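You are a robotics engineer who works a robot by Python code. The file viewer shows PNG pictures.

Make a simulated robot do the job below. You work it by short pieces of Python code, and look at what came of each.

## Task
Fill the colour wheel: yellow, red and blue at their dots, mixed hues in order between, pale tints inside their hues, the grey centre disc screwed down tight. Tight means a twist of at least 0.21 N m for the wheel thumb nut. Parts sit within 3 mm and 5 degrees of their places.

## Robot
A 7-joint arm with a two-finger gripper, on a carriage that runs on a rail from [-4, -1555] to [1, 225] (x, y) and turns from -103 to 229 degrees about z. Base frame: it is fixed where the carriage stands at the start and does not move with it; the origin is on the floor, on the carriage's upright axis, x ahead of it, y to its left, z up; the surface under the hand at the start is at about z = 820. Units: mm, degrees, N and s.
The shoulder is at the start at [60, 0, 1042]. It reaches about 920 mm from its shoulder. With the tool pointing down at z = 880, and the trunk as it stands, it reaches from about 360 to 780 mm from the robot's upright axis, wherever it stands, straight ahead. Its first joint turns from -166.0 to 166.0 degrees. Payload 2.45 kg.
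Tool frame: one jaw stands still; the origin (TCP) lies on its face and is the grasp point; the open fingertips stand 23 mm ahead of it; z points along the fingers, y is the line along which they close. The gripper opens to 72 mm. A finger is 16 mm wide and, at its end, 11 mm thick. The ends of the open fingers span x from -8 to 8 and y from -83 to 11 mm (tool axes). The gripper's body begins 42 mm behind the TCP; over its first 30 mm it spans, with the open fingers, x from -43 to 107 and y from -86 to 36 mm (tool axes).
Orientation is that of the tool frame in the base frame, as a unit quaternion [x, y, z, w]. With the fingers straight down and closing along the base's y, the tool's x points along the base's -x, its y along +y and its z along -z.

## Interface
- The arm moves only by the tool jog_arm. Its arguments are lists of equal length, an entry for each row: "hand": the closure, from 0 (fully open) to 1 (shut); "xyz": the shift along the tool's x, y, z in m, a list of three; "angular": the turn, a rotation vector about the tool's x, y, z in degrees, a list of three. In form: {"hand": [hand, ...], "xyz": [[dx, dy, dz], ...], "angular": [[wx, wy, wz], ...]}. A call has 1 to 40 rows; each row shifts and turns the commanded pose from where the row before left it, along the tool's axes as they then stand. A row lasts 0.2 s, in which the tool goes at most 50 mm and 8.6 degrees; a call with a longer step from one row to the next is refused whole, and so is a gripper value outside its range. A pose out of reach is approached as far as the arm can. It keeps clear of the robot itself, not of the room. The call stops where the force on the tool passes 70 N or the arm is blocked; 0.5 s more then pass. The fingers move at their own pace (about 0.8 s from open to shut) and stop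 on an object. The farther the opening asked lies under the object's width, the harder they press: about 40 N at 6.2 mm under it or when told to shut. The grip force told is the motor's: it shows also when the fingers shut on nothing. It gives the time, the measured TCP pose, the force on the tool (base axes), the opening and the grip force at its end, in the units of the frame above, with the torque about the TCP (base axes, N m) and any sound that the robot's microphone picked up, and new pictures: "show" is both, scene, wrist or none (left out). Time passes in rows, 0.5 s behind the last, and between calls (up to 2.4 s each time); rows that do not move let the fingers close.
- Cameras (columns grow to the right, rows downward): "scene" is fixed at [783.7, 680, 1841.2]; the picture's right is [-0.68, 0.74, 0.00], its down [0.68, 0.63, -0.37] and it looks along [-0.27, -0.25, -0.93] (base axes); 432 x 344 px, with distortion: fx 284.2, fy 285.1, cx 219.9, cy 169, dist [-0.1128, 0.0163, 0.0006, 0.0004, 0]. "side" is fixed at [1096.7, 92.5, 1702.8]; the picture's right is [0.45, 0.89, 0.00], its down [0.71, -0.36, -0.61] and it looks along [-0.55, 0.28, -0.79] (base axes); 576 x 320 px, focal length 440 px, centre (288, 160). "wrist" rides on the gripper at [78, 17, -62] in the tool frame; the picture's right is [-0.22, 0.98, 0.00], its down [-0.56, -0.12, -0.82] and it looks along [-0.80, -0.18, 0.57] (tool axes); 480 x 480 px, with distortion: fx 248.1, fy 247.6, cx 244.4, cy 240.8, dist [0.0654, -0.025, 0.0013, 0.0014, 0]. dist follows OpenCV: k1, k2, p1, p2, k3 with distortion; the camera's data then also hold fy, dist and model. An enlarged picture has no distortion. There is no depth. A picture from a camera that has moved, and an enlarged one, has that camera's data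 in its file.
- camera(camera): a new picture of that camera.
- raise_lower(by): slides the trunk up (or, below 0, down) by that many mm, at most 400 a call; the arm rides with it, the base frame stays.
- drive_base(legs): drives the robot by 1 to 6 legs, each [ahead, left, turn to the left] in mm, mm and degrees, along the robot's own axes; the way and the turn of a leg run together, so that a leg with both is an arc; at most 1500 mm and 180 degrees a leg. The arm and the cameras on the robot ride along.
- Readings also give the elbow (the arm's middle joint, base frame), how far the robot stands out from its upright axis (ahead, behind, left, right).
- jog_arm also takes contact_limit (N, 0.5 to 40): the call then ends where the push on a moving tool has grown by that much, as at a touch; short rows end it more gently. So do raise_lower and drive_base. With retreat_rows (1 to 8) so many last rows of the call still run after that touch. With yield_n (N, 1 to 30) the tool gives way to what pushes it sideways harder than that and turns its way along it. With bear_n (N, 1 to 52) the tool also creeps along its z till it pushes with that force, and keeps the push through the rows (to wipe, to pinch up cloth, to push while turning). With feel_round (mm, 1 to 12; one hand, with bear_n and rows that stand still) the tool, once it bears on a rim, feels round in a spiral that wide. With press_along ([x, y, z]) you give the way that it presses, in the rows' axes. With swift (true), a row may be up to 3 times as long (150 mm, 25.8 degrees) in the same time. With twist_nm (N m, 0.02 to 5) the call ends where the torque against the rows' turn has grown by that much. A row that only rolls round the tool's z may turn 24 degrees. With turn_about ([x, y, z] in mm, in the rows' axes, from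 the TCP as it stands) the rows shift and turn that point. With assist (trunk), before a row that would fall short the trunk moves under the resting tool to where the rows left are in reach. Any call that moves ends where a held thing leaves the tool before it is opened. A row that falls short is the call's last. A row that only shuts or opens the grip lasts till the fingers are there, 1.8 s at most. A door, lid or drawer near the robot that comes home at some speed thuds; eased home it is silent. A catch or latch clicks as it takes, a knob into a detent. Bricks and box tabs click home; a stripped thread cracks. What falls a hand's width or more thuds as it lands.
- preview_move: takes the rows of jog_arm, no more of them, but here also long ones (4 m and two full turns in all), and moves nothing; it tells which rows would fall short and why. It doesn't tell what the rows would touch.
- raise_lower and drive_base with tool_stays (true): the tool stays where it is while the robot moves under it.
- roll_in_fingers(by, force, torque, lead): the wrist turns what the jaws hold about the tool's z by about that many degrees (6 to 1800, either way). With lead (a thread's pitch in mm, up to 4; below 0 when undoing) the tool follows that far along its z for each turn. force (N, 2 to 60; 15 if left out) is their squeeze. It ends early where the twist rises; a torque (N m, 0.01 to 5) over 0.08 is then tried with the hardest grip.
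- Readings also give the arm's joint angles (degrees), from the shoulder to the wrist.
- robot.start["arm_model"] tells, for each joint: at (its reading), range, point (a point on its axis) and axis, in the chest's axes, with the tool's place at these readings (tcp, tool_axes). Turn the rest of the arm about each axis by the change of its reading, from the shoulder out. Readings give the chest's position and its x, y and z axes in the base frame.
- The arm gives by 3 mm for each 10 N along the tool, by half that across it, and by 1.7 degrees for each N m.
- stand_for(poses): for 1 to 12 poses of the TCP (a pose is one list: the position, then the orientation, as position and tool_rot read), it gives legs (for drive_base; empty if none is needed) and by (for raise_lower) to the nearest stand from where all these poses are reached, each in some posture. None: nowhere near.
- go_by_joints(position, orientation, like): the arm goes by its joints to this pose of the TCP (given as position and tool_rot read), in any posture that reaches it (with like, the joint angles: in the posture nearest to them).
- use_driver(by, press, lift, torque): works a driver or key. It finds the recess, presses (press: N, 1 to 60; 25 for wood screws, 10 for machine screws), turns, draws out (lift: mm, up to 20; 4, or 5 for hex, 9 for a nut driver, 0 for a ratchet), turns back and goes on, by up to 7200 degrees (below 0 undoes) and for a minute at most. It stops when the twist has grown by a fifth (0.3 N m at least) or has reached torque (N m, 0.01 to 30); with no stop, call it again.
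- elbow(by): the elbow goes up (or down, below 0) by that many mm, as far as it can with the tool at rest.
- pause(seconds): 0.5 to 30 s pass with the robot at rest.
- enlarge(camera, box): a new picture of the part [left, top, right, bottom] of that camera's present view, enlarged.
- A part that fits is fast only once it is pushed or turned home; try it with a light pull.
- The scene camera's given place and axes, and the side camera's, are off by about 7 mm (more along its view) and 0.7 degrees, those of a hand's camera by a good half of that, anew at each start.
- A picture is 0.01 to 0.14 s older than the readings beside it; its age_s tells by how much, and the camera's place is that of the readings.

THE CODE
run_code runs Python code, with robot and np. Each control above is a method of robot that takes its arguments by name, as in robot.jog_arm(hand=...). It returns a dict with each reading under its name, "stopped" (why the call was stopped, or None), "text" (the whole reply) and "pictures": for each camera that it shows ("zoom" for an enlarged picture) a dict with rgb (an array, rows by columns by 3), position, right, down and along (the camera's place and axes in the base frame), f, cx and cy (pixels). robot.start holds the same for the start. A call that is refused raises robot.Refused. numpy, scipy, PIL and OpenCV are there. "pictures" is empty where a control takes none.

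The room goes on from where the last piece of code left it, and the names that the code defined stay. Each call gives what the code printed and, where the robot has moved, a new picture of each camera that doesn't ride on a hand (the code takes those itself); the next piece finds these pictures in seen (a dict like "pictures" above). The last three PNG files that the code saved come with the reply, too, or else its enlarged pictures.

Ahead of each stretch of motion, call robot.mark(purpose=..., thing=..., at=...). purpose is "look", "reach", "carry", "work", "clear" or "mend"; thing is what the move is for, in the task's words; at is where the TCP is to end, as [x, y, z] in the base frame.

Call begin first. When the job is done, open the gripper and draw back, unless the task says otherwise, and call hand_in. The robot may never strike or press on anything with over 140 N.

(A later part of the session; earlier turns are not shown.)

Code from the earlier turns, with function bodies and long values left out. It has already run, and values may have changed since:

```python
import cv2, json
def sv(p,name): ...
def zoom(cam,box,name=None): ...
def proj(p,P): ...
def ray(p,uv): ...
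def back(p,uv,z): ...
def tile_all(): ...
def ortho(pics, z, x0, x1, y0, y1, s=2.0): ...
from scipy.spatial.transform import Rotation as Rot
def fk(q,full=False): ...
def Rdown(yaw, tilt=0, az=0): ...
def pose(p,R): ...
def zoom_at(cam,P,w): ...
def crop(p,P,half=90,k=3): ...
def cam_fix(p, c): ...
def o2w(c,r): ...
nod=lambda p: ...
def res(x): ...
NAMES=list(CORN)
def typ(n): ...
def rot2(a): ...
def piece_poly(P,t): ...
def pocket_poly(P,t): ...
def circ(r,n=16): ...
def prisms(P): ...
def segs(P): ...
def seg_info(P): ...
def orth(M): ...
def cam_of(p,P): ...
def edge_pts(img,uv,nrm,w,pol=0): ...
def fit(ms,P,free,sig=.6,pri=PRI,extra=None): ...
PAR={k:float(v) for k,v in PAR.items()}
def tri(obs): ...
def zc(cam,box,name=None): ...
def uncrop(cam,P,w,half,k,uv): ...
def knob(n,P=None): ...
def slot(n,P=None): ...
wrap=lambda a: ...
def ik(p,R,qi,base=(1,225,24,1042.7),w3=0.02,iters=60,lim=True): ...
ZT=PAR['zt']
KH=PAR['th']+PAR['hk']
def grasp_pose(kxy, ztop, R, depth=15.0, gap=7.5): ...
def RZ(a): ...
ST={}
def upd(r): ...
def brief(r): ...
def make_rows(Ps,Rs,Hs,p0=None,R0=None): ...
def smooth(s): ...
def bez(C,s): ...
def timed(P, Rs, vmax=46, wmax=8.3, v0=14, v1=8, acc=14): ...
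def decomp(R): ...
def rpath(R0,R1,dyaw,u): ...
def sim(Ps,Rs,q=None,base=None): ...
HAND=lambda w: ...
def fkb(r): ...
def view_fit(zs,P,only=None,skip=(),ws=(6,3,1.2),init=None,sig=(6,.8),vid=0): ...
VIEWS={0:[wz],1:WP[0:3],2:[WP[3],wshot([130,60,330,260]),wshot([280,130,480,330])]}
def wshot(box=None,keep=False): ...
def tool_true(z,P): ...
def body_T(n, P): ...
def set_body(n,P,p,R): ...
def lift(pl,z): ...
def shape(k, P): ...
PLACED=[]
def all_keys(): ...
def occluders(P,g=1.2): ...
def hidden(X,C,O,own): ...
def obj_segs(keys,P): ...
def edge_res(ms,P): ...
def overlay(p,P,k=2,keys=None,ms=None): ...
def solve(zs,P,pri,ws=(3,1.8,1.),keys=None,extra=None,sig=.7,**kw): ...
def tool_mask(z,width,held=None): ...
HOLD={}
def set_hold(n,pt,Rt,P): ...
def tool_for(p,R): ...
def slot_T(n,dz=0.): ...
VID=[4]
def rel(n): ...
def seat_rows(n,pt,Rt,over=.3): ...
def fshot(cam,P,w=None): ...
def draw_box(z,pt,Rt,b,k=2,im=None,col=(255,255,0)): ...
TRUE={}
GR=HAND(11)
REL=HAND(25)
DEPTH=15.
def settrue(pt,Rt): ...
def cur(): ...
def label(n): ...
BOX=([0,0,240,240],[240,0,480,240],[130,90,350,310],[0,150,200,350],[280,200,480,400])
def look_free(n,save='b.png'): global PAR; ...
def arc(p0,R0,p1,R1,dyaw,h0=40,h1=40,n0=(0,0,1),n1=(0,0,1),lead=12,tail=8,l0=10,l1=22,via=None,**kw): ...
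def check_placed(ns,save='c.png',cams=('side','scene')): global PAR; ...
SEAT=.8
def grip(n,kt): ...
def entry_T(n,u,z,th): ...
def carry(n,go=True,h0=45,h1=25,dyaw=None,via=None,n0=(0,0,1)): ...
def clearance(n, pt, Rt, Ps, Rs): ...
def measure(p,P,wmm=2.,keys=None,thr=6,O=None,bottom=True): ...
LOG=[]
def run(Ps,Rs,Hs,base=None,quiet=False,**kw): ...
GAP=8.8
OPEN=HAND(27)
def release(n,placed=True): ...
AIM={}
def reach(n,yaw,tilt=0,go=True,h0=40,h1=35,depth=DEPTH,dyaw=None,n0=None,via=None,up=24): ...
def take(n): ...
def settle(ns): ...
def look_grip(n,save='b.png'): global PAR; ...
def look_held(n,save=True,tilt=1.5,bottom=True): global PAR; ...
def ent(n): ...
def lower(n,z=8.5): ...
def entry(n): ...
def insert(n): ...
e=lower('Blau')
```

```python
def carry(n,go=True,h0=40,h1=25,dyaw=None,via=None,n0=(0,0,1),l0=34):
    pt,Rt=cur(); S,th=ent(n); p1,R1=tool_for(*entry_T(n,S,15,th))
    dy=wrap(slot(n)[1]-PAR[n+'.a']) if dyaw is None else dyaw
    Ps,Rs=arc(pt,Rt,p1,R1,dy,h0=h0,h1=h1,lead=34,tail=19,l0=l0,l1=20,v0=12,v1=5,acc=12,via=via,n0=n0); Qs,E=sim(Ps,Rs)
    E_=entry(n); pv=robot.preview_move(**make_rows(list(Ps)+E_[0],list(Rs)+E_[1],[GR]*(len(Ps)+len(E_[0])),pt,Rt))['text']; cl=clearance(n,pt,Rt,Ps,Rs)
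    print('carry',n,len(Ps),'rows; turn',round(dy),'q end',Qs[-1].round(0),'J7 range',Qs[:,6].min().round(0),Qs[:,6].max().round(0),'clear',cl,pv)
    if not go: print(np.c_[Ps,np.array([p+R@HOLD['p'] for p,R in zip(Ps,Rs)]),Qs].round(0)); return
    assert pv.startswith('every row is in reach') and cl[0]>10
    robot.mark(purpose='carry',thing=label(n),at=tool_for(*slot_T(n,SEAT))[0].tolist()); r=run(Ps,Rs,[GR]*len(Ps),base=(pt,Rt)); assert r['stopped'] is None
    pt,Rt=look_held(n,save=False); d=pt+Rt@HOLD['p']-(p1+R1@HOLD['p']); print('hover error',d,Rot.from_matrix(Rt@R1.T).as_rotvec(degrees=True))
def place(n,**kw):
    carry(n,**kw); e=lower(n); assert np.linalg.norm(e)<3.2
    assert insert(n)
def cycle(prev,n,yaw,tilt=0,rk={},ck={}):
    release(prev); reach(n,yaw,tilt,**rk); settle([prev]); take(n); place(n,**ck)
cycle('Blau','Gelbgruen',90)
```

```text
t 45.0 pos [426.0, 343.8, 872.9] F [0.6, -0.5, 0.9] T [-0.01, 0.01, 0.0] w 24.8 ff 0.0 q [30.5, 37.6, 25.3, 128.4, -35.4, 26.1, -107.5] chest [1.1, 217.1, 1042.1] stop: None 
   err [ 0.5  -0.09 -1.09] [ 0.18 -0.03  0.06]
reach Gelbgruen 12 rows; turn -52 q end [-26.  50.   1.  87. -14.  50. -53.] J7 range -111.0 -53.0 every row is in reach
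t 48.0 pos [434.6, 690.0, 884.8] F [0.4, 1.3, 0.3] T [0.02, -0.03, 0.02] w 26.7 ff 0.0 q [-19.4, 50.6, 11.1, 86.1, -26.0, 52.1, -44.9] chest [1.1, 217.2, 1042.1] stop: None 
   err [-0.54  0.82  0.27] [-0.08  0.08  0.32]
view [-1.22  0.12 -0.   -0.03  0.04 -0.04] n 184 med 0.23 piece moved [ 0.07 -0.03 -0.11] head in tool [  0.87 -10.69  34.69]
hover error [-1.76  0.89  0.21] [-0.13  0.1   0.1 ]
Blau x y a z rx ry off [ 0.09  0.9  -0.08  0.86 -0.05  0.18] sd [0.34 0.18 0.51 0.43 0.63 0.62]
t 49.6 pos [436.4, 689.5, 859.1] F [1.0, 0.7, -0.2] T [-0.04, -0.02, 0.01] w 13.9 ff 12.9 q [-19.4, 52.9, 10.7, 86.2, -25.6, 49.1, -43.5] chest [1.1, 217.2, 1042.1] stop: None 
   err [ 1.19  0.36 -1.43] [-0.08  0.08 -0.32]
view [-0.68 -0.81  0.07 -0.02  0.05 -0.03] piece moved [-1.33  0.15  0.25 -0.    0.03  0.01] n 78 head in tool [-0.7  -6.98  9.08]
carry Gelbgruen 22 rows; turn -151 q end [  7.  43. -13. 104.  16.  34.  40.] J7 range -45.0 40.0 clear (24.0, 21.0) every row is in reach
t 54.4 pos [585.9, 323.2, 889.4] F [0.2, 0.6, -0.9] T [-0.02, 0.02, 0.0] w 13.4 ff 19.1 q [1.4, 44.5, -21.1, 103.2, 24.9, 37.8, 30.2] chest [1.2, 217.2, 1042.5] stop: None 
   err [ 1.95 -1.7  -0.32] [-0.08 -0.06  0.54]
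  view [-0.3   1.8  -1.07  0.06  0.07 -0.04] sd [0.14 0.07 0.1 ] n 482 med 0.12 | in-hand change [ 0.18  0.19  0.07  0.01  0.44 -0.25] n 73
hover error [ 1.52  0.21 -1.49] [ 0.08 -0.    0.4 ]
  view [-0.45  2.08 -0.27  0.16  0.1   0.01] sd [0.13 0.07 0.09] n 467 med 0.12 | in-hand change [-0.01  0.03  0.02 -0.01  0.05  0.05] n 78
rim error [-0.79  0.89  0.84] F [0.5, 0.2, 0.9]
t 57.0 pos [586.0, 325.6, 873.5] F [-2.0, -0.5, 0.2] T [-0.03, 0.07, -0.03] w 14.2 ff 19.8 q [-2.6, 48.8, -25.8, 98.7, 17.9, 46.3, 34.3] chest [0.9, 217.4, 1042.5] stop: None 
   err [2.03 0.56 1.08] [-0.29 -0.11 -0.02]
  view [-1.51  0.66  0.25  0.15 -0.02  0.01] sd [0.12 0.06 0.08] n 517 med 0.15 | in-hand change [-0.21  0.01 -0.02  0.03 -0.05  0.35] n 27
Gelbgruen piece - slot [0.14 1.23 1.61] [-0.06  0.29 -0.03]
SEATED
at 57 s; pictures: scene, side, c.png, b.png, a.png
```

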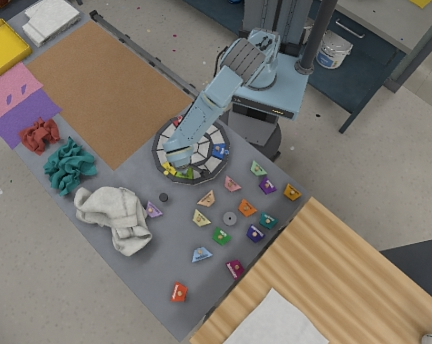

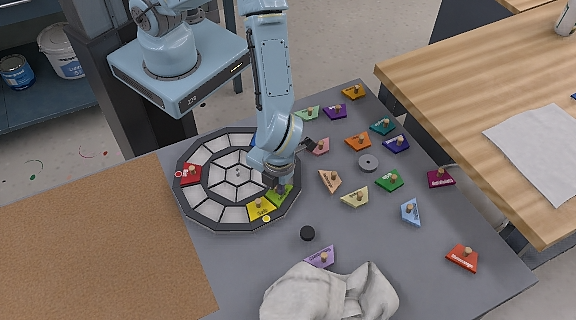

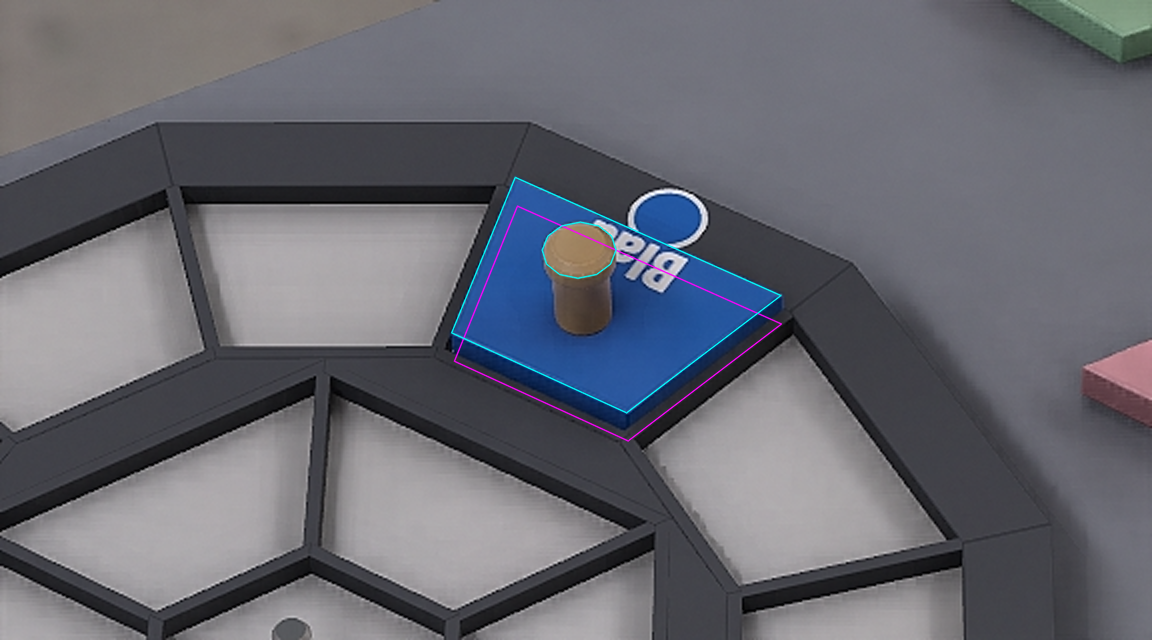

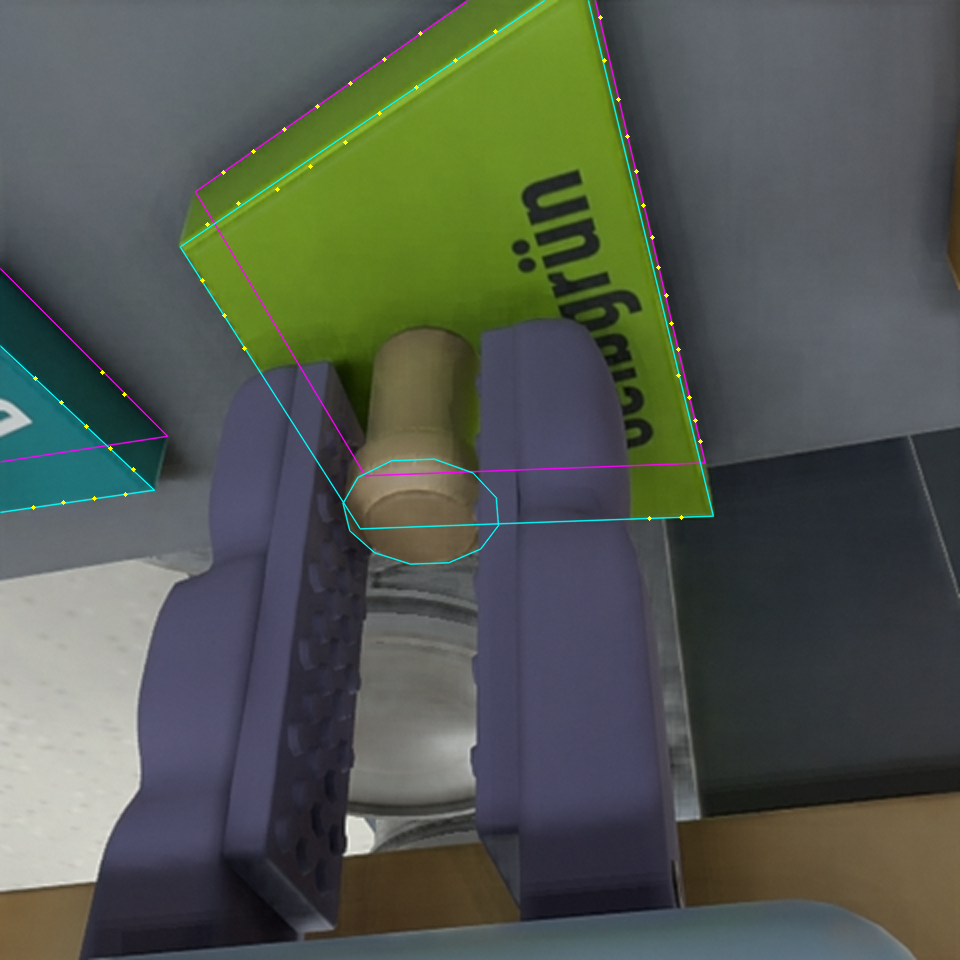

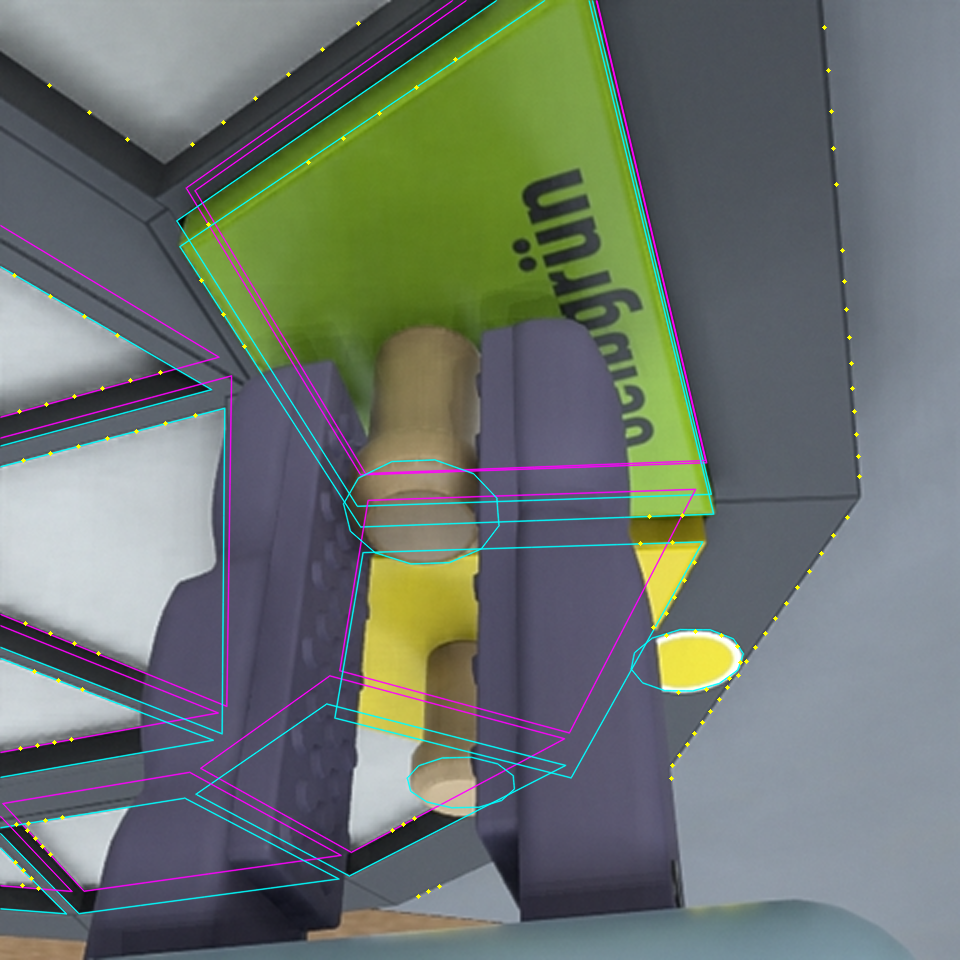

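```python
release('Gelbgruen'); reach('Rotviolett',33,21); settle(['Gelbgruen'])
pg=grasp_pose(knob('Rotviolett'),ZT+KH,AIM['R'],DEPTH,GAP)
for c in [(-19,36,-42),(19,36,-42),(-43,20,-50),(87,20,-54),(107,20,-68)]: print(c,pg+AIM['R']@c)
sv(wshot()['rgb'],'a.png')
```

```text
t 58.1 pos [588.5, 324.3, 874.2] F [-0.3, 0.3, -0.1] T [-0.03, -0.01, 0.0] w 24.8 ff 0.0 q [-2.6, 49.0, -25.8, 98.0, 17.7, 46.7, 34.3] chest [1.1, 217.2, 1042.4] stop: None 
   err [ 2.21 -3.08 -0.85] [-0.05  0.09  0.2 ]
reach Rotviolett 15 rows; turn 95 q end [-11.  75.   4.  32. -22.  61. -11.] J7 range -11.0 37.0 every row is in reach
t 61.7 pos [699.5, 699.9, 881.6] F [-0.1, 0.1, -0.7] T [0.01, -0.01, -0.01] w 26.7 ff 0.1 q [-13.7, 75.9, -6.6, 30.3, -10.7, 62.2, -15.5] chest [1.2, 217.3, 1042.4] stop: None 
   err [ 1.61 -3.22 -2.24] [-0.16 -0.07 -0.18]
view [-3.77  0.71  0.24  0.   -0.03 -0.05] n 135 med 0.2 piece moved [ 0.09 -0.09  0.44] head in tool [ 4.84 -7.88 32.25]
hover error [-2.11 -2.58 -1.95] [-0.11  0.09 -0.2 ]
Gelbgruen x y a z rx ry off [-0.07  0.97  0.09  1.    0.13  0.26] sd [0.28 0.19 0.69 0.44 0.67 0.81]
(-19, 36, -42) [680.61 734.65 905.85]
(19, 36, -42) [650.86 715.33 892.24]
(-43, 20, -50) [705.71 731.87 921.92]
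(87, 20, -54) [602.73 664.99 879.07]
(107, 20, -68) [582.86 652.09 884.97]
at 62 s; pictures: scene, side, b.png, c.png, a.png
```

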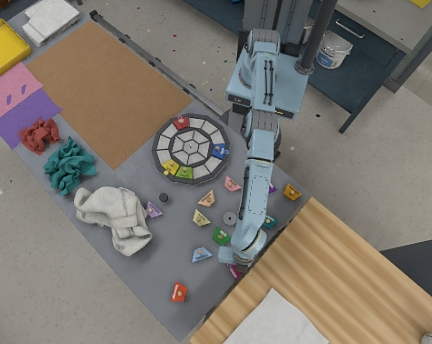

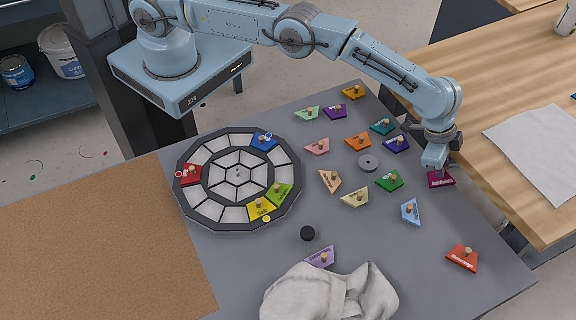

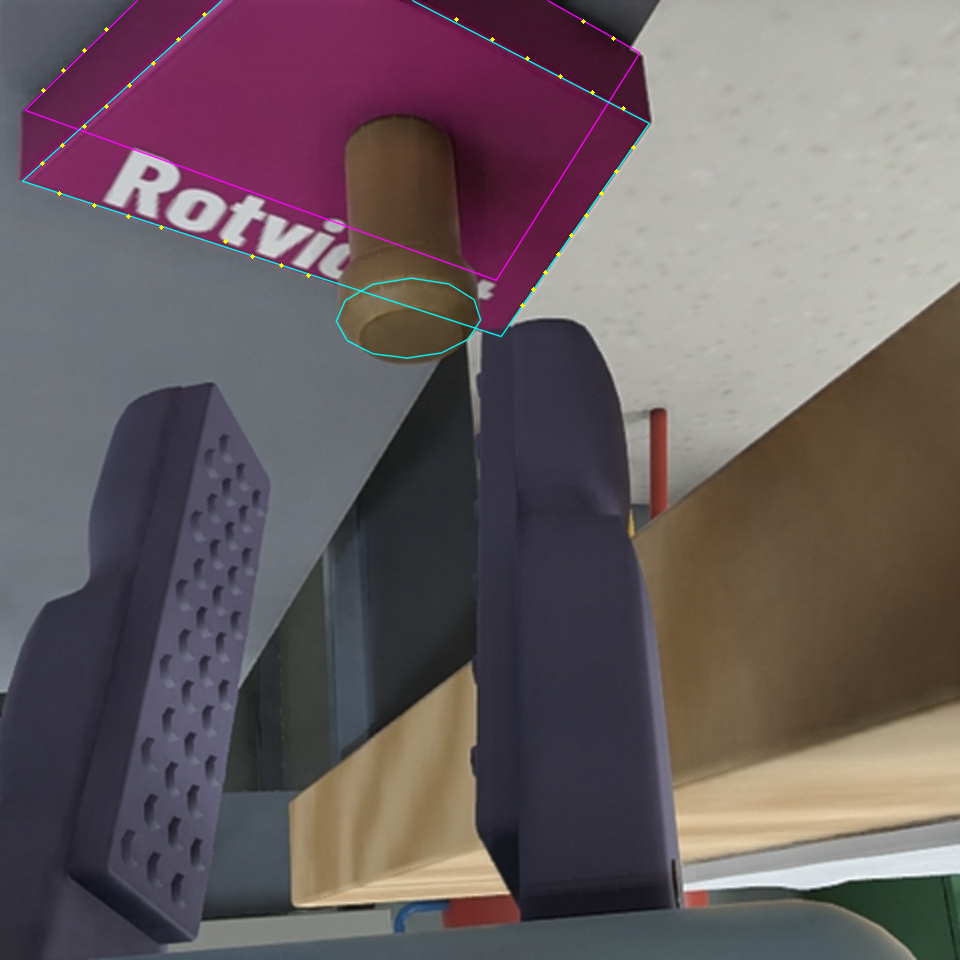

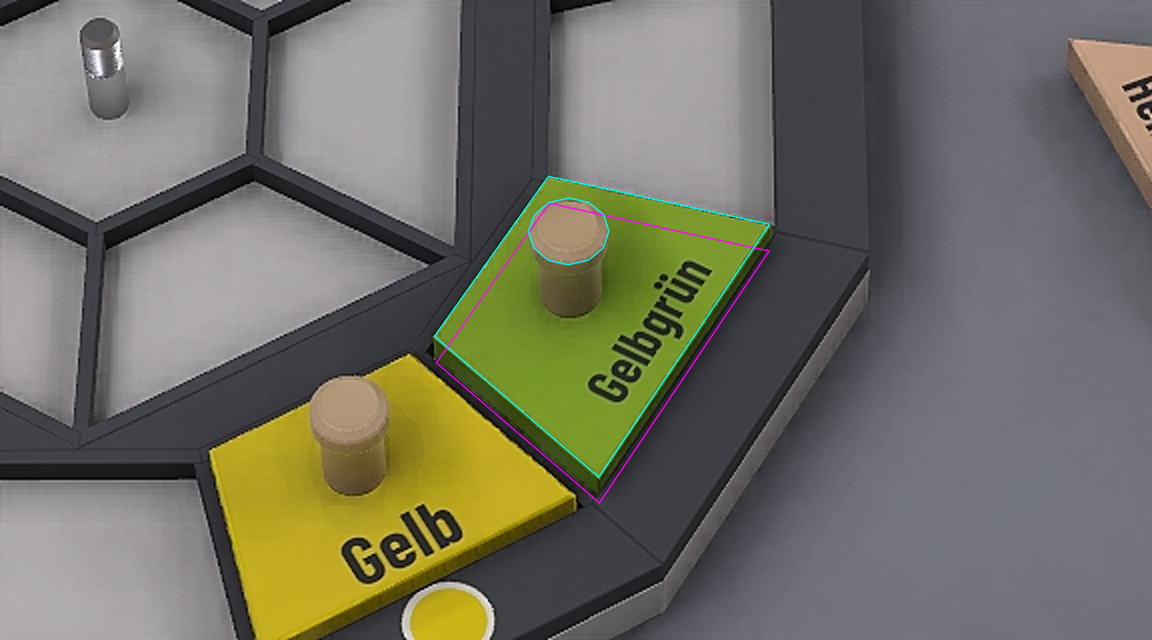

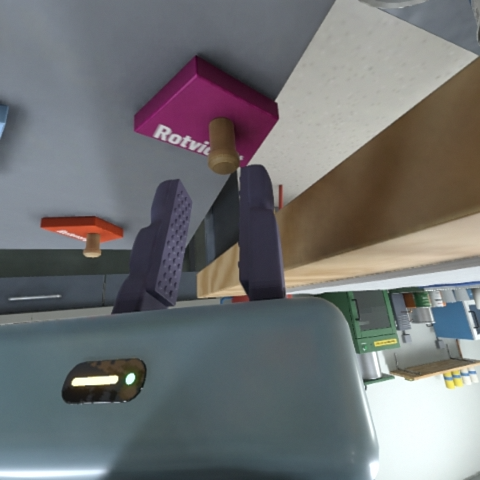

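```python
AIM['depth']=13
take('Rotviolett'); carry('Rotviolett',go=False,n0=(-.2,-.25,1))
p1,R1=tool_for(*entry_T('Rotviolett',-.3,2.3,7))
for c in [(-19,-86,-42),(19,-86,-42),(19,36,-42),(87,20,-54),(107,20,-68),(8,11,23),(8,-25,23)]: print(c,p1+R1@c)
```

```text
t 63.8 pos [702.2, 703.3, 864.1] F [0.2, 0.8, 0.5] T [0.01, 0.0, -0.01] w 13.8 ff 19.5 q [-13.5, 78.6, -6.4, 27.5, -10.6, 61.7, -15.7] chest [1.1, 217.2, 1042.4] stop: None 
   err [4.83 0.7  2.4 ] [ 0.19 -0.37  0.36]
view [-1.65 -0.21 -0.23  0.01  0.06 -0.  ] piece moved [ 0.72  1.1  -0.33 -0.02 -0.03  0.03] n 92 head in tool [ 2.42 -6.96 13.85]
carry Rotviolett 21 rows; turn -131 q end [ -7.  38. -31. 131. -22.  30. 106.] J7 range -15.0 106.0 clear (23.3, 20.75) every row is in reach
[[697. 699. 880. 707. 694. 837. -13.  74.  -5.  35. -10.  58. -15.]
 [691. 691. 906. 701. 685. 862. -14.  69.  -5.  42. -11.  56. -12.]
 [673. 661. 919. 682. 654. 876. -15.  61.  -8.  57.  -9.  48.  -3.]
 [653. 627. 925. 662. 619. 882. -16.  56. -11.  69.  -8.  41.   7.]
 [635. 596. 928. 643. 586. 885. -19.  52. -15.  78.  -8.  37.  16.]
 [618. 566. 931. 624. 556. 888. -21.  49. -18.  85.  -8.  34.  24.]
 [601. 538. 932. 606. 526. 889. -23.  46. -22.  91.  -8.  32.  32.]
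 [585. 510. 933. 588. 497. 891. -25.  45. -26.  96.  -9.  32.  40.]
 [569. 482. 934. 571. 469. 892. -27.  43. -29. 101. -10.  32.  47.]
 [553. 455. 935. 553. 441. 892. -28.  42. -31. 105. -11.  32.  54.]
 [538. 428. 935. 536. 414. 893. -29.  41. -33. 109. -12.  33.  61.]
 [522. 401. 935. 518. 387. 893. -29.  40. -35. 112. -13.  33.  67.]
 [506. 373. 935. 500. 359. 893. -28.  39. -36. 115. -14.  34.  73.]
 [489. 344. 935. 481. 332. 893. -27.  38. -37. 118. -16.  35.  79.]
 [472. 315. 934. 463. 303. 892. -25.  37. -37. 121. -17.  36.  84.]
 [454. 284. 932. 443. 273. 891. -22.  36. -37. 124. -18.  36.  89.]
 [436. 252. 930. 423. 242. 888. -18.  35. -37. 127. -18.  36.  93.]
 [420. 225. 926. 406. 217. 884. -14.  34. -36. 130. -19.  35.  97.]
 [409. 206. 917. 394. 199. 876. -10.  35. -35. 131. -20.  34. 100.]
 [409. 205. 901. 394. 198. 860.  -8.  37. -33. 131. -20.  31. 103.]
 [409. 205. 893. 394. 198. 851.  -7.  38. -31. 131. -22.  30. 106.]]
(-19, -86, -42) [332.18 219.89 933.77]
(19, -86, -42) [335.2  253.97 917.22]
(19, 36, -42) [455.6  237.84 905.98]
(87, 20, -54) [446.9  306.   888.59]
(107, 20, -68) [450.45 329.85 892.41]
(8, 11, 23) [420.94 203.82 854.86]
(8, -25, 23) [385.41 208.58 858.18]
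at 64 s; pictures: scene, side, b.png
```

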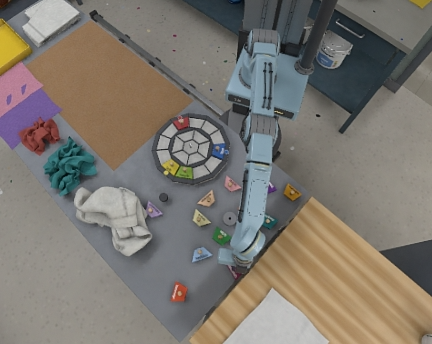

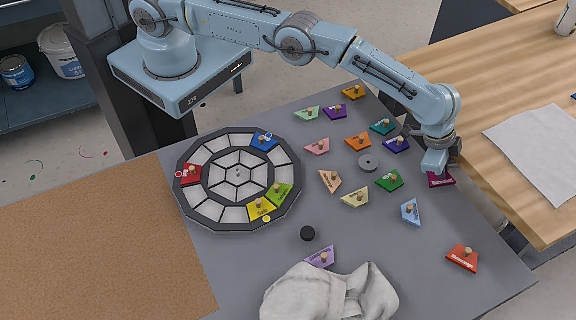

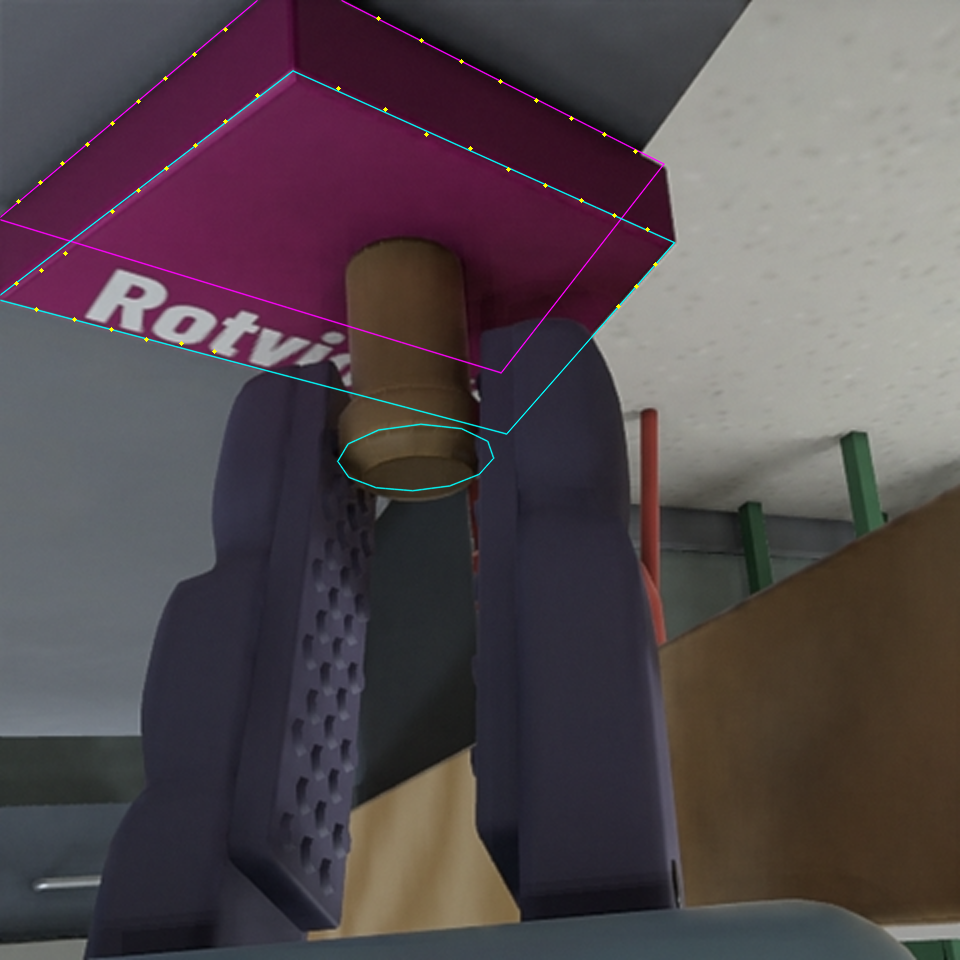

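```python
place('Rotviolett',n0=(-.2,-.25,1))
```

```text
carry Rotviolett 21 rows; turn -131 q end [ -7.  38. -31. 131. -22.  30. 106.] J7 range -15.0 106.0 clear (23.3, 20.75) every row is in reach
t 68.5 pos [408.2, 203.7, 892.1] F [0.0, 0.1, -0.6] T [-0.02, 0.01, 0.0] w 13.8 ff 18.7 q [-23.8, 49.0, -54.7, 131.0, 19.7, 33.1, 62.8] chest [1.2, 218.0, 1042.6] stop: None 
   err [-0.48 -1.46 -0.56] [-0.22 -0.07  0.2 ]
  view [ 0.51  2.   -0.38  0.04 -0.07 -0.03] sd [0.2  0.13 0.18] n 152 med 0.3 | in-hand change [-0.1   0.26 -0.08  0.07  0.67  0.06] n 88
hover error [ 0.17  0.51 -1.09] [-0.09 -0.22  0.01]
  view [-0.3   2.08 -0.44  0.01 -0.12 -0.06] sd [0.18 0.14 0.17] n 146 med 0.34 | in-hand change [-0.06  0.   -0.06 -0.01  0.17 -0.01] n 91
rim error [-0.3   0.4   0.57] F [-0.1, -0.5, -0.8]
t 71.1 pos [409.0, 205.5, 878.1] F [0.0, -2.4, 3.1] T [-0.03, 0.01, 0.01] w 13.8 ff 19.4 q [-19.7, 45.9, -49.0, 134.1, 28.3, 22.8, 62.5] chest [1.2, 218.0, 1042.6] stop: None 
   err [0.66 0.3  0.83] [-0.25 -0.06 -0.37]
  view [-0.46  1.39  1.34  0.18 -0.11  0.02] sd [0.13 0.09 0.13] n 226 med 0.25 | in-hand change [-0.03 -1.01  0.17  1.29 -1.84  0.13] n 50
Rotviolett piece - slot [0.59 0.91 2.47] [-1.97 -0.02  0.92]
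NOT SEATED
Traceback (most recent call last):
  File "code49", line 2, in <module>
    place('Rotviolett',n0=(-.2,-.25,1))
    ~~~~~^^^^^^^^^^^^^^^^^^^^^^^^^^^^^^
  File "code46", line 14, in place
    assert insert(n)
           ~~~~~~^^^
AssertionError
at 71 s; pictures: scene, side, a.png
```

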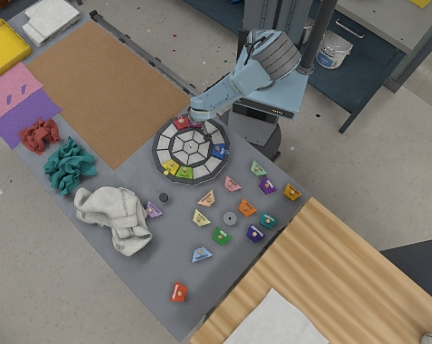

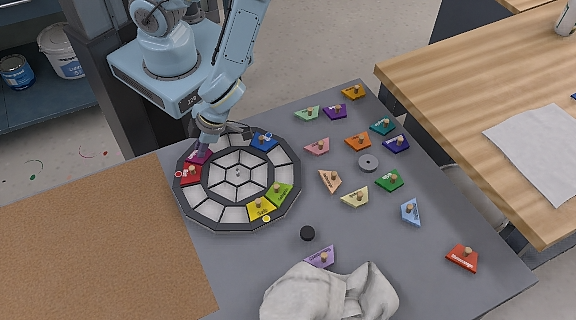

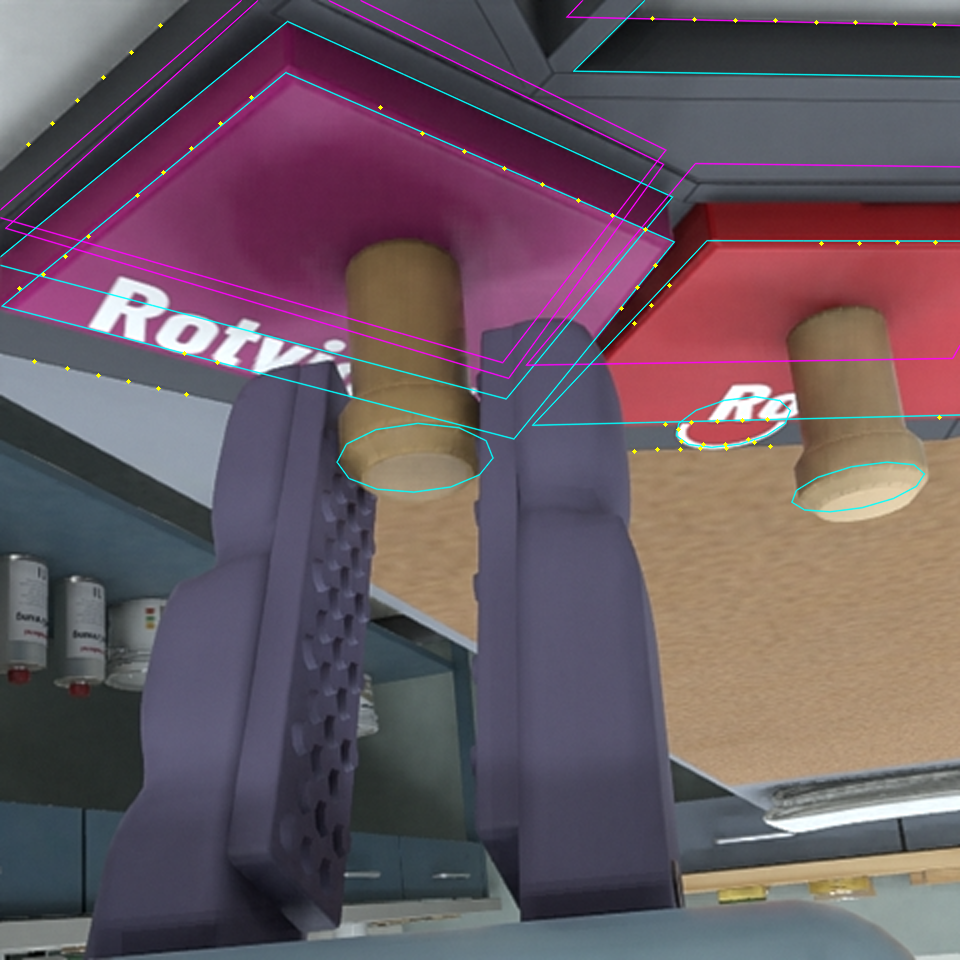

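```python
Q=check_placed(['Rotviolett'],cams=('side',),save=None)
fs=fshot('side',np.r_[slot('Rotviolett')[0],845]); sv(cv2.resize(fs['rgb'],None,fx=2,fy=2,interpolation=cv2.INTER_CUBIC),'a.png')
```

```text
Rotviolett x y a z rx ry off [-0.03  1.41  1.23  1.24 -0.06  0.17] sd [0.86 0.34 0.94 1.04 1.61 1.12]
at 71 s; pictures: a.png
```

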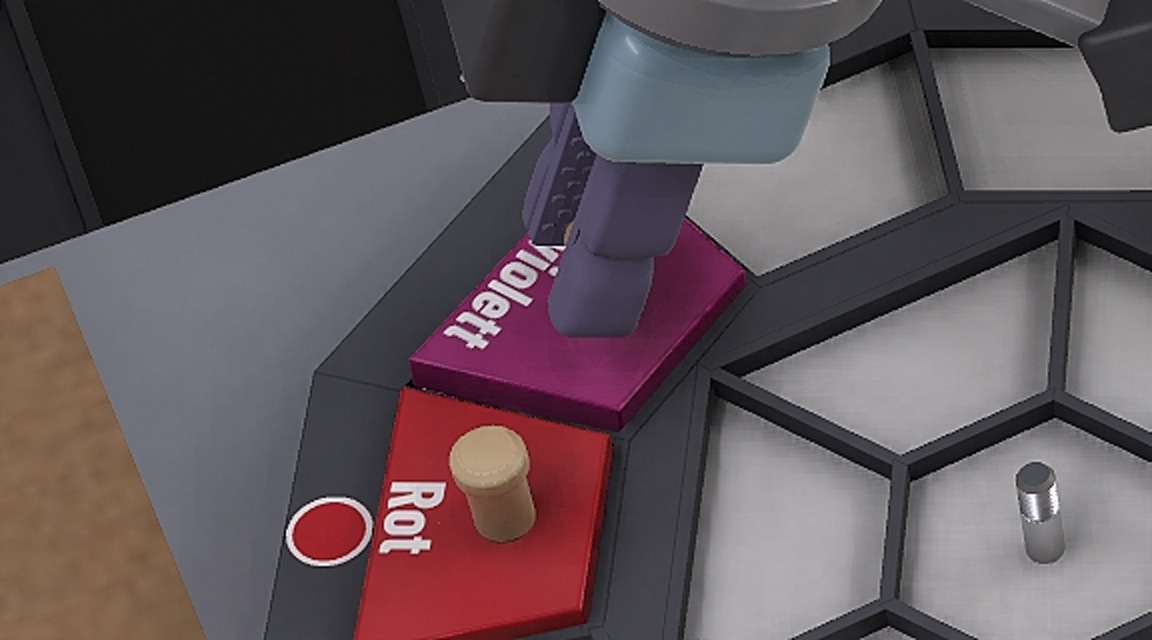

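```python
def insert(n):
    pt,Rt=cur(); Ps,Rs=entry(n)
    r=run(Ps,Rs,[GR]*len(Ps),base=(pt,Rt),contact_limit=12)
    pt,Rt=look_held(n,bottom=False); d,a=rel(n); top=d[2]+25*np.radians(np.hypot(a[0],a[1]))
    ok=r['stopped'] is None and np.hypot(d[0],d[1])<1.7 and top<4.2 and abs(a[2])<2.5; print('SEATED' if ok else 'NOT SEATED'); return ok
cycle('Rotviolett','Orange',-70,rk=dict(n0=-cur()[1][:,2]*.4+[0,0,.6]))
```

```text
t 72.2 pos [410.8, 203.9, 880.8] F [-0.3, -0.2, 0.8] T [0.02, 0.02, -0.02] w 24.8 ff 0.0 q [-19.6, 45.9, -49.2, 133.7, 28.0, 23.2, 62.4] chest [1.1, 218.0, 1042.6] stop: None 
   err [ 0.2  -2.8   0.19] [-0.04  0.18 -0.02]
reach Orange 13 rows; turn 28 q end [-19.  51. -11.  85.  -2.  53.  83.] J7 range 65.0 83.0 every row is in reach
t 75.4 pos [536.8, 587.6, 884.9] F [-0.2, 0.2, 0.6] T [0.01, 0.02, -0.01] w 26.8 ff 0.0 q [-32.4, 55.8, -35.1, 84.9, 21.0, 60.2, 62.9] chest [1.2, 218.0, 1042.6] stop: None 
   err [-2.16 -0.51  0.37] [-0.35  0.1   0.11]
view [-1.39 -0.37 -0.42  0.13  0.   -0.15] n 340 med 0.17 piece moved [-0.02  0.13 -0.04] head in tool [-0.36 -4.91 34.29]
hover error [-3.75 -0.76 -0.22] [-0.18  0.09  0.01]
Rotviolett x y a z rx ry off [ 0.71  1.3   0.02  0.83  1.41 -1.75] sd [0.35 0.24 0.58 0.49 0.63 0.68]
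t 77.5 pos [540.1, 587.8, 859.3] F [0.1, 0.8, 1.1] T [-0.05, 0.02, 0.04] w 13.6 ff 16.2 q [-31.3, 58.1, -33.6, 84.5, 23.5, 57.4, 62.5] chest [1.2, 218.0, 1042.6] stop: None 
   err [ 1.16 -0.44 -1.23] [0.32 0.06 0.2 ]
view [-1.8   1.    0.3   0.04  0.06 -0.05] piece moved [ 1.24  0.56 -0.09  0.02 -0.05 -0.06] n 73 head in tool [-0.78 -6.94  9.47]
carry Orange 19 rows; turn 125 q end [ 33.  39.   4. 112. -28.  30. -50.] J7 range -51.0 65.0 clear (26.5, 12.0) every row is in reach
t 81.7 pos [545.6, 176.5, 891.7] F [-0.3, -0.1, 0.0] T [0.02, 0.0, -0.01] w 13.6 ff 15.5 q [25.4, 39.2, -4.8, 110.9, -15.4, 30.2, -60.8] chest [1.2, 218.0, 1042.6] stop: None 
   err [ 3.07 -0.38  3.21] [-0.52  0.05 -0.16]
  view [-0.44  0.44  0.27 -0.1   0.15 -0.05] sd [0.15 0.08 0.12] n 484 med 0.12 | in-hand change [ 0.04 -0.    0.11 -0.07 -0.33  0.14] n 72
hover error [ 2.39 -0.48  3.33] [-0.54  0.14 -0.11]
  view [-1.49  1.08 -0.27 -0.03  0.08 -0.09] sd [0.12 0.07 0.11] n 491 med 0.13 | in-hand change [-0.18 -0.11  0.09 -0.2  -0.44  0.46] n 72
rim error [ 0.13 -0.14  0.47] F [0.0, -0.3, -0.2]
t 84.3 pos [543.0, 177.9, 873.3] F [0.3, -2.2, 2.7] T [0.02, -0.07, -0.02] w 13.6 ff 16.0 q [33.6, 41.8, 3.2, 109.2, -12.5, 32.9, -67.5] chest [1.0, 217.8, 1042.6] stop: None 
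   err [0.76 1.46 0.61] [-0.18 -0.41  0.13]
  view [-0.56  0.18  0.39 -0.17  0.12 -0.07] sd [0.11 0.06 0.1 ] n 478 med 0.12 | in-hand change [ 0.13 -0.94  0.16 -0.19 -1.68 -0.34] n 57
Orange piece - slot [0.31 0.53 1.46] [-1.95 -0.64 -0.03]
SEATED
at 84 s; pictures: scene, side, c.png, b.png, a.png
```

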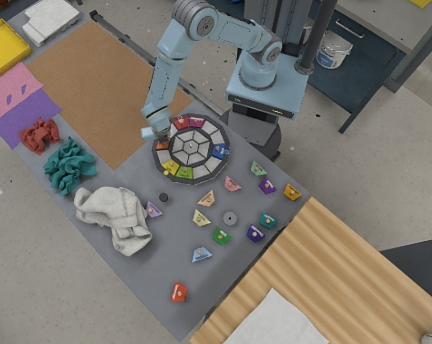

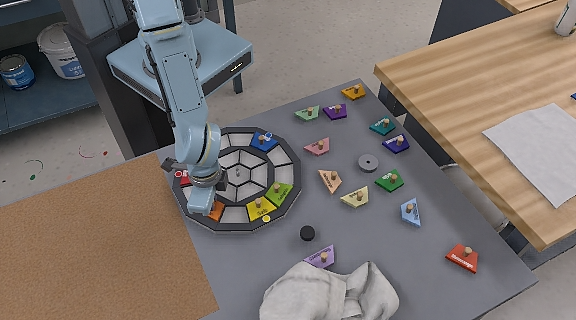

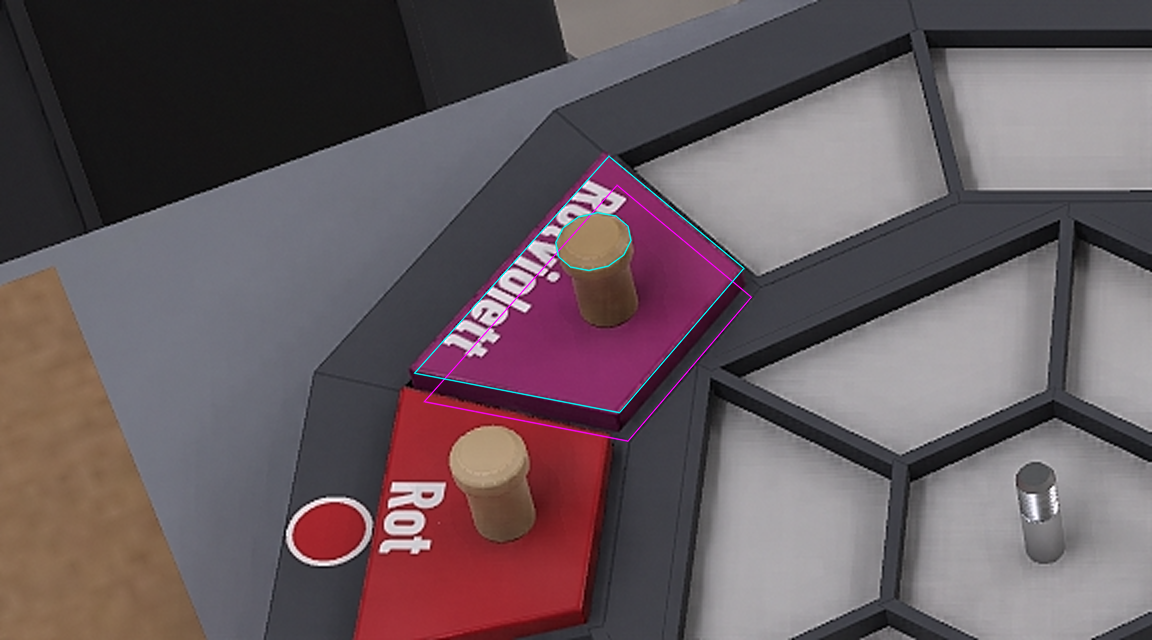

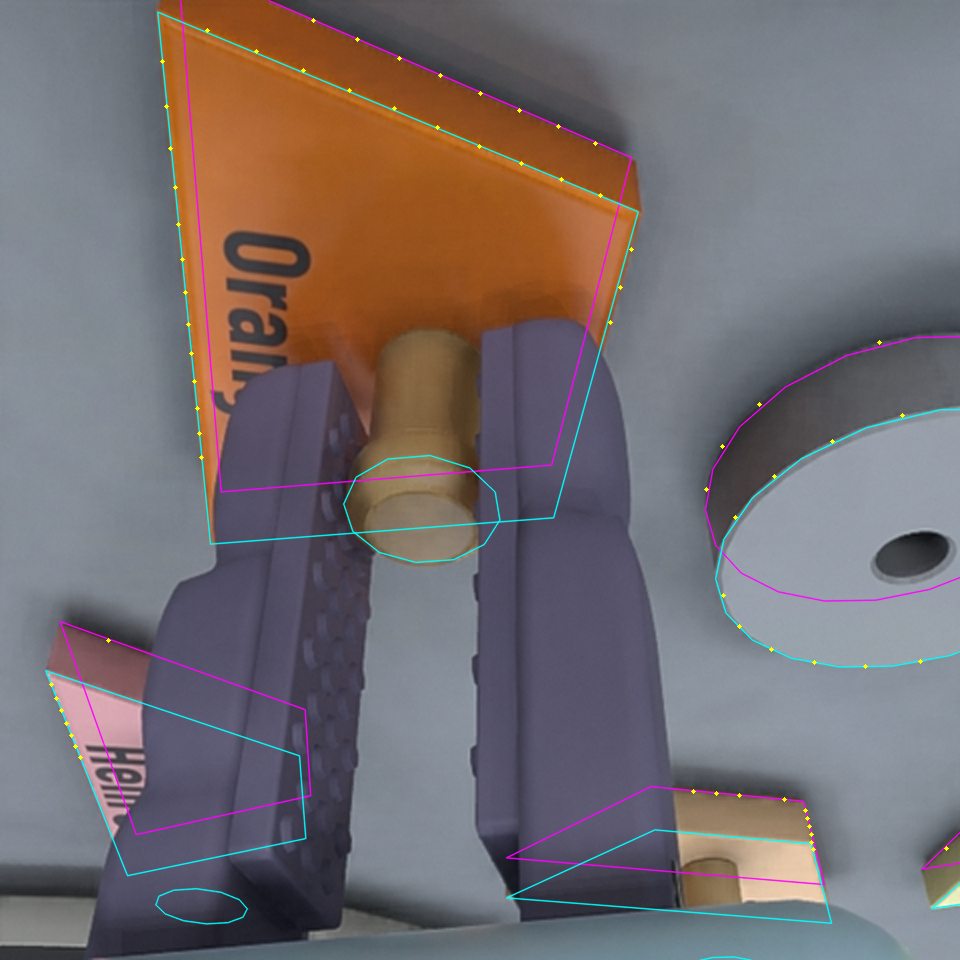

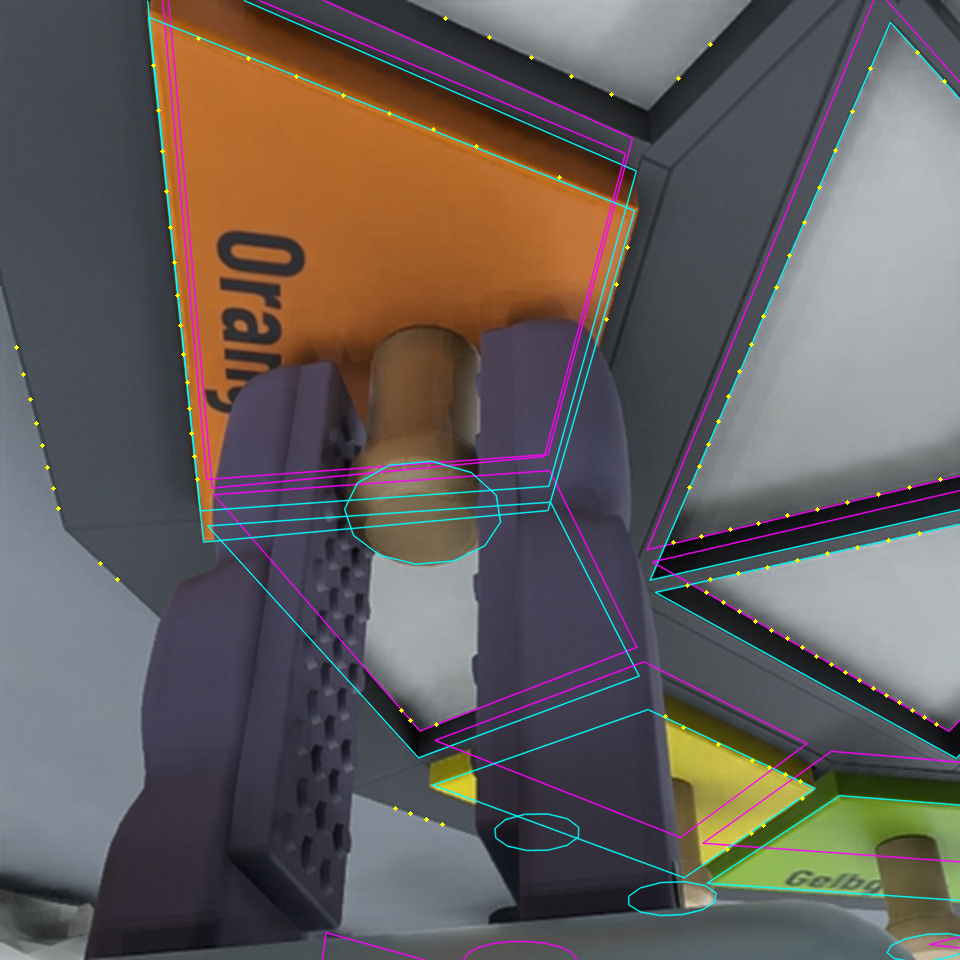

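```python
def settle(ns,save='c.png'):
    global PAR
    zs=[fshot(c,np.r_[slot(n)[0],845]) for n in ns for c in('side','scene')]; Q=dict(PAR); pri={}
    for n in ns:
        c,a,_=slot(n); Q.update({n+'.x':c[0],n+'.y':c[1],n+'.a':a,n+'.z':PAR['hf']-PAR['dp']+SEAT,n+'.rx':0.,n+'.ry':0.}); pri.update({n+'.x':(c[0],.7),n+'.y':(c[1],.7),n+'.a':(a,1.)})
    keys=ns+['k'+n for n in ns]; Q,sd,ms=solve(zs,Q,pri,keys=keys,ws=(2,1.)); PAR=Q
    pr2=dict(pri)
    for n in ns: pr2.update({n+'.z':(Q[n+'.z'],2),n+'.rx':(0,2),n+'.ry':(0,2)})
    F,sd,ms=solve(zs,Q,pr2,keys=keys,ws=(1.5,.9))
    for n in ns: print('placed',n,'xya',np.array([Q[n+k]-pri[n+k][0] for k in('.x','.y','.a')]),'free z rx ry',np.array([F[n+k]-pr2[n+k][0] for k in('.z','.rx','.ry')]))
    if save: sv(overlay(zs[0],Q,1,keys=keys),save)
def entry(n):
    S,th=ent(n); k=th/7
    L=[(S,5.6,7),(S*.8,3.3,7),(S*.35,2.7,7),(-.1,2.3,6.3),(-.35,1.8,4),(-.35,1.2,1.5),(-.1,.5,0)]
    T=[tool_for(*entry_T(n,u,z,t*k)) for u,z,t in L]
    return [t[0] for t in T],[t[1] for t in T]
settle(['Rotviolett'])
cycle('Orange','Gruen',55)
```

```text
placed Rotviolett xya [-0.16  0.22 -0.02] free z rx ry [-0.71  0.68 -0.46]
t 85.7 pos [542.5, 178.0, 874.2] F [0.3, 0.3, -1.3] T [0.02, 0.02, 0.04] w 24.5 ff 0.0 q [33.5, 41.6, 3.2, 109.5, -12.4, 32.8, -67.4] chest [1.1, 218.0, 1042.6] stop: None 
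   err [ 1.77 -0.96 -0.7 ] [ 0.09 -0.12 -0.03]
reach Gruen 14 rows; turn 0 q end [ -6.  67.  -1.  48. -21.  77. -47.] J7 range -68.0 -47.0 every row is in reach
t 89.1 pos [664.2, 590.0, 886.9] F [-0.1, -0.2, -0.6] T [-0.01, 0.01, 0.01] w 26.7 ff 0.0 q [-5.7, 67.1, 1.0, 46.9, -22.6, 77.7, -46.9] chest [1.3, 218.1, 1042.6] stop: None 
   err [ 1.61 -1.84  2.37] [ 0.31 -0.1   0.03]
view [-2.08  0.65 -0.47 -0.01  0.04 -0.01] n 173 med 0.17 piece moved [-0.03 -0.09  0.13] head in tool [-1.04 -8.7  36.31]
hover error [-0.51 -1.22  1.85] [ 0.36  0.06 -0.01]
placed Orange xya [-1.06  0.12 -0.12] free z rx ry [ 0.52 -1.01  0.96]
t 91.3 pos [663.8, 590.4, 861.1] F [0.2, -0.1, 0.1] T [-0.01, 0.01, -0.02] w 13.9 ff 19.4 q [-6.0, 69.5, 0.8, 46.4, -22.4, 75.9, -45.9] chest [1.2, 218.0, 1042.6] stop: None 
   err [ 1.24 -1.36  0.57] [-0.36 -0.06  0.03]
view [-1.65  0.24 -0.94  0.    0.06 -0.07] piece moved [-1.25  0.71  0.2   0.07  0.1   0.09] n 95 head in tool [-1.14 -7.08 10.  ]
carry Gruen 19 rows; turn -124 q end [  5.  40. -10. 110.  17.  33.  49.] J7 range -46.0 49.0 clear (22.9, 17.5) every row is in reach
t 95.6 pos [545.5, 361.9, 889.4] F [0.8, 0.5, 0.0] T [-0.01, -0.01, -0.01] w 13.6 ff 19.5 q [-2.5, 41.9, -20.1, 109.0, 28.3, 37.6, 37.6] chest [1.1, 218.0, 1042.6] stop: None 
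   err [ 2.54  1.01 -1.09] [ 0.09 -0.04 -0.07]
  view [-1.61  0.74 -0.39  0.05  0.05 -0.03] sd [0.12 0.09 0.13] n 541 med 0.16 | in-hand change [-0.01  0.17  0.13  0.01  0.46  0.02] n 91
hover error [ 0.84  1.98 -1.52] [ 0.26  0.01 -0.14]
  view [-0.45  1.59  0.45  0.07  0.09 -0.03] sd [0.12 0.09 0.14] n 513 med 0.18 | in-hand change [-0.    0.06  0.08  0.    0.14  0.05] n 89
rim error [ 0.8  -0.62 -0.16] F [0.0, -0.6, -0.8]
t 98.0 pos [543.7, 360.3, 875.1] F [0.3, -0.2, -0.6] T [0.02, 0.02, 0.0] w 13.6 ff 19.1 q [-8.8, 45.8, -26.4, 106.4, 21.9, 41.4, 43.6] chest [1.1, 218.2, 1042.6] stop: None 
   err [ 0.63 -1.08  1.88] [-0.04 -0.11 -0.01]
  view [-1.12  1.98 -0.22  0.17 -0.06 -0.08] sd [0.1  0.06 0.11] n 528 med 0.16 | in-hand change [ 0.16  0.34  0.05  0.01  0.61 -0.33] n 62
Gruen piece - slot [-0.29  1.45  1.98] [ 0.78 -0.51 -0.06]
SEATED
at 98 s; pictures: scene, side, c.png, b.png, a.png
```

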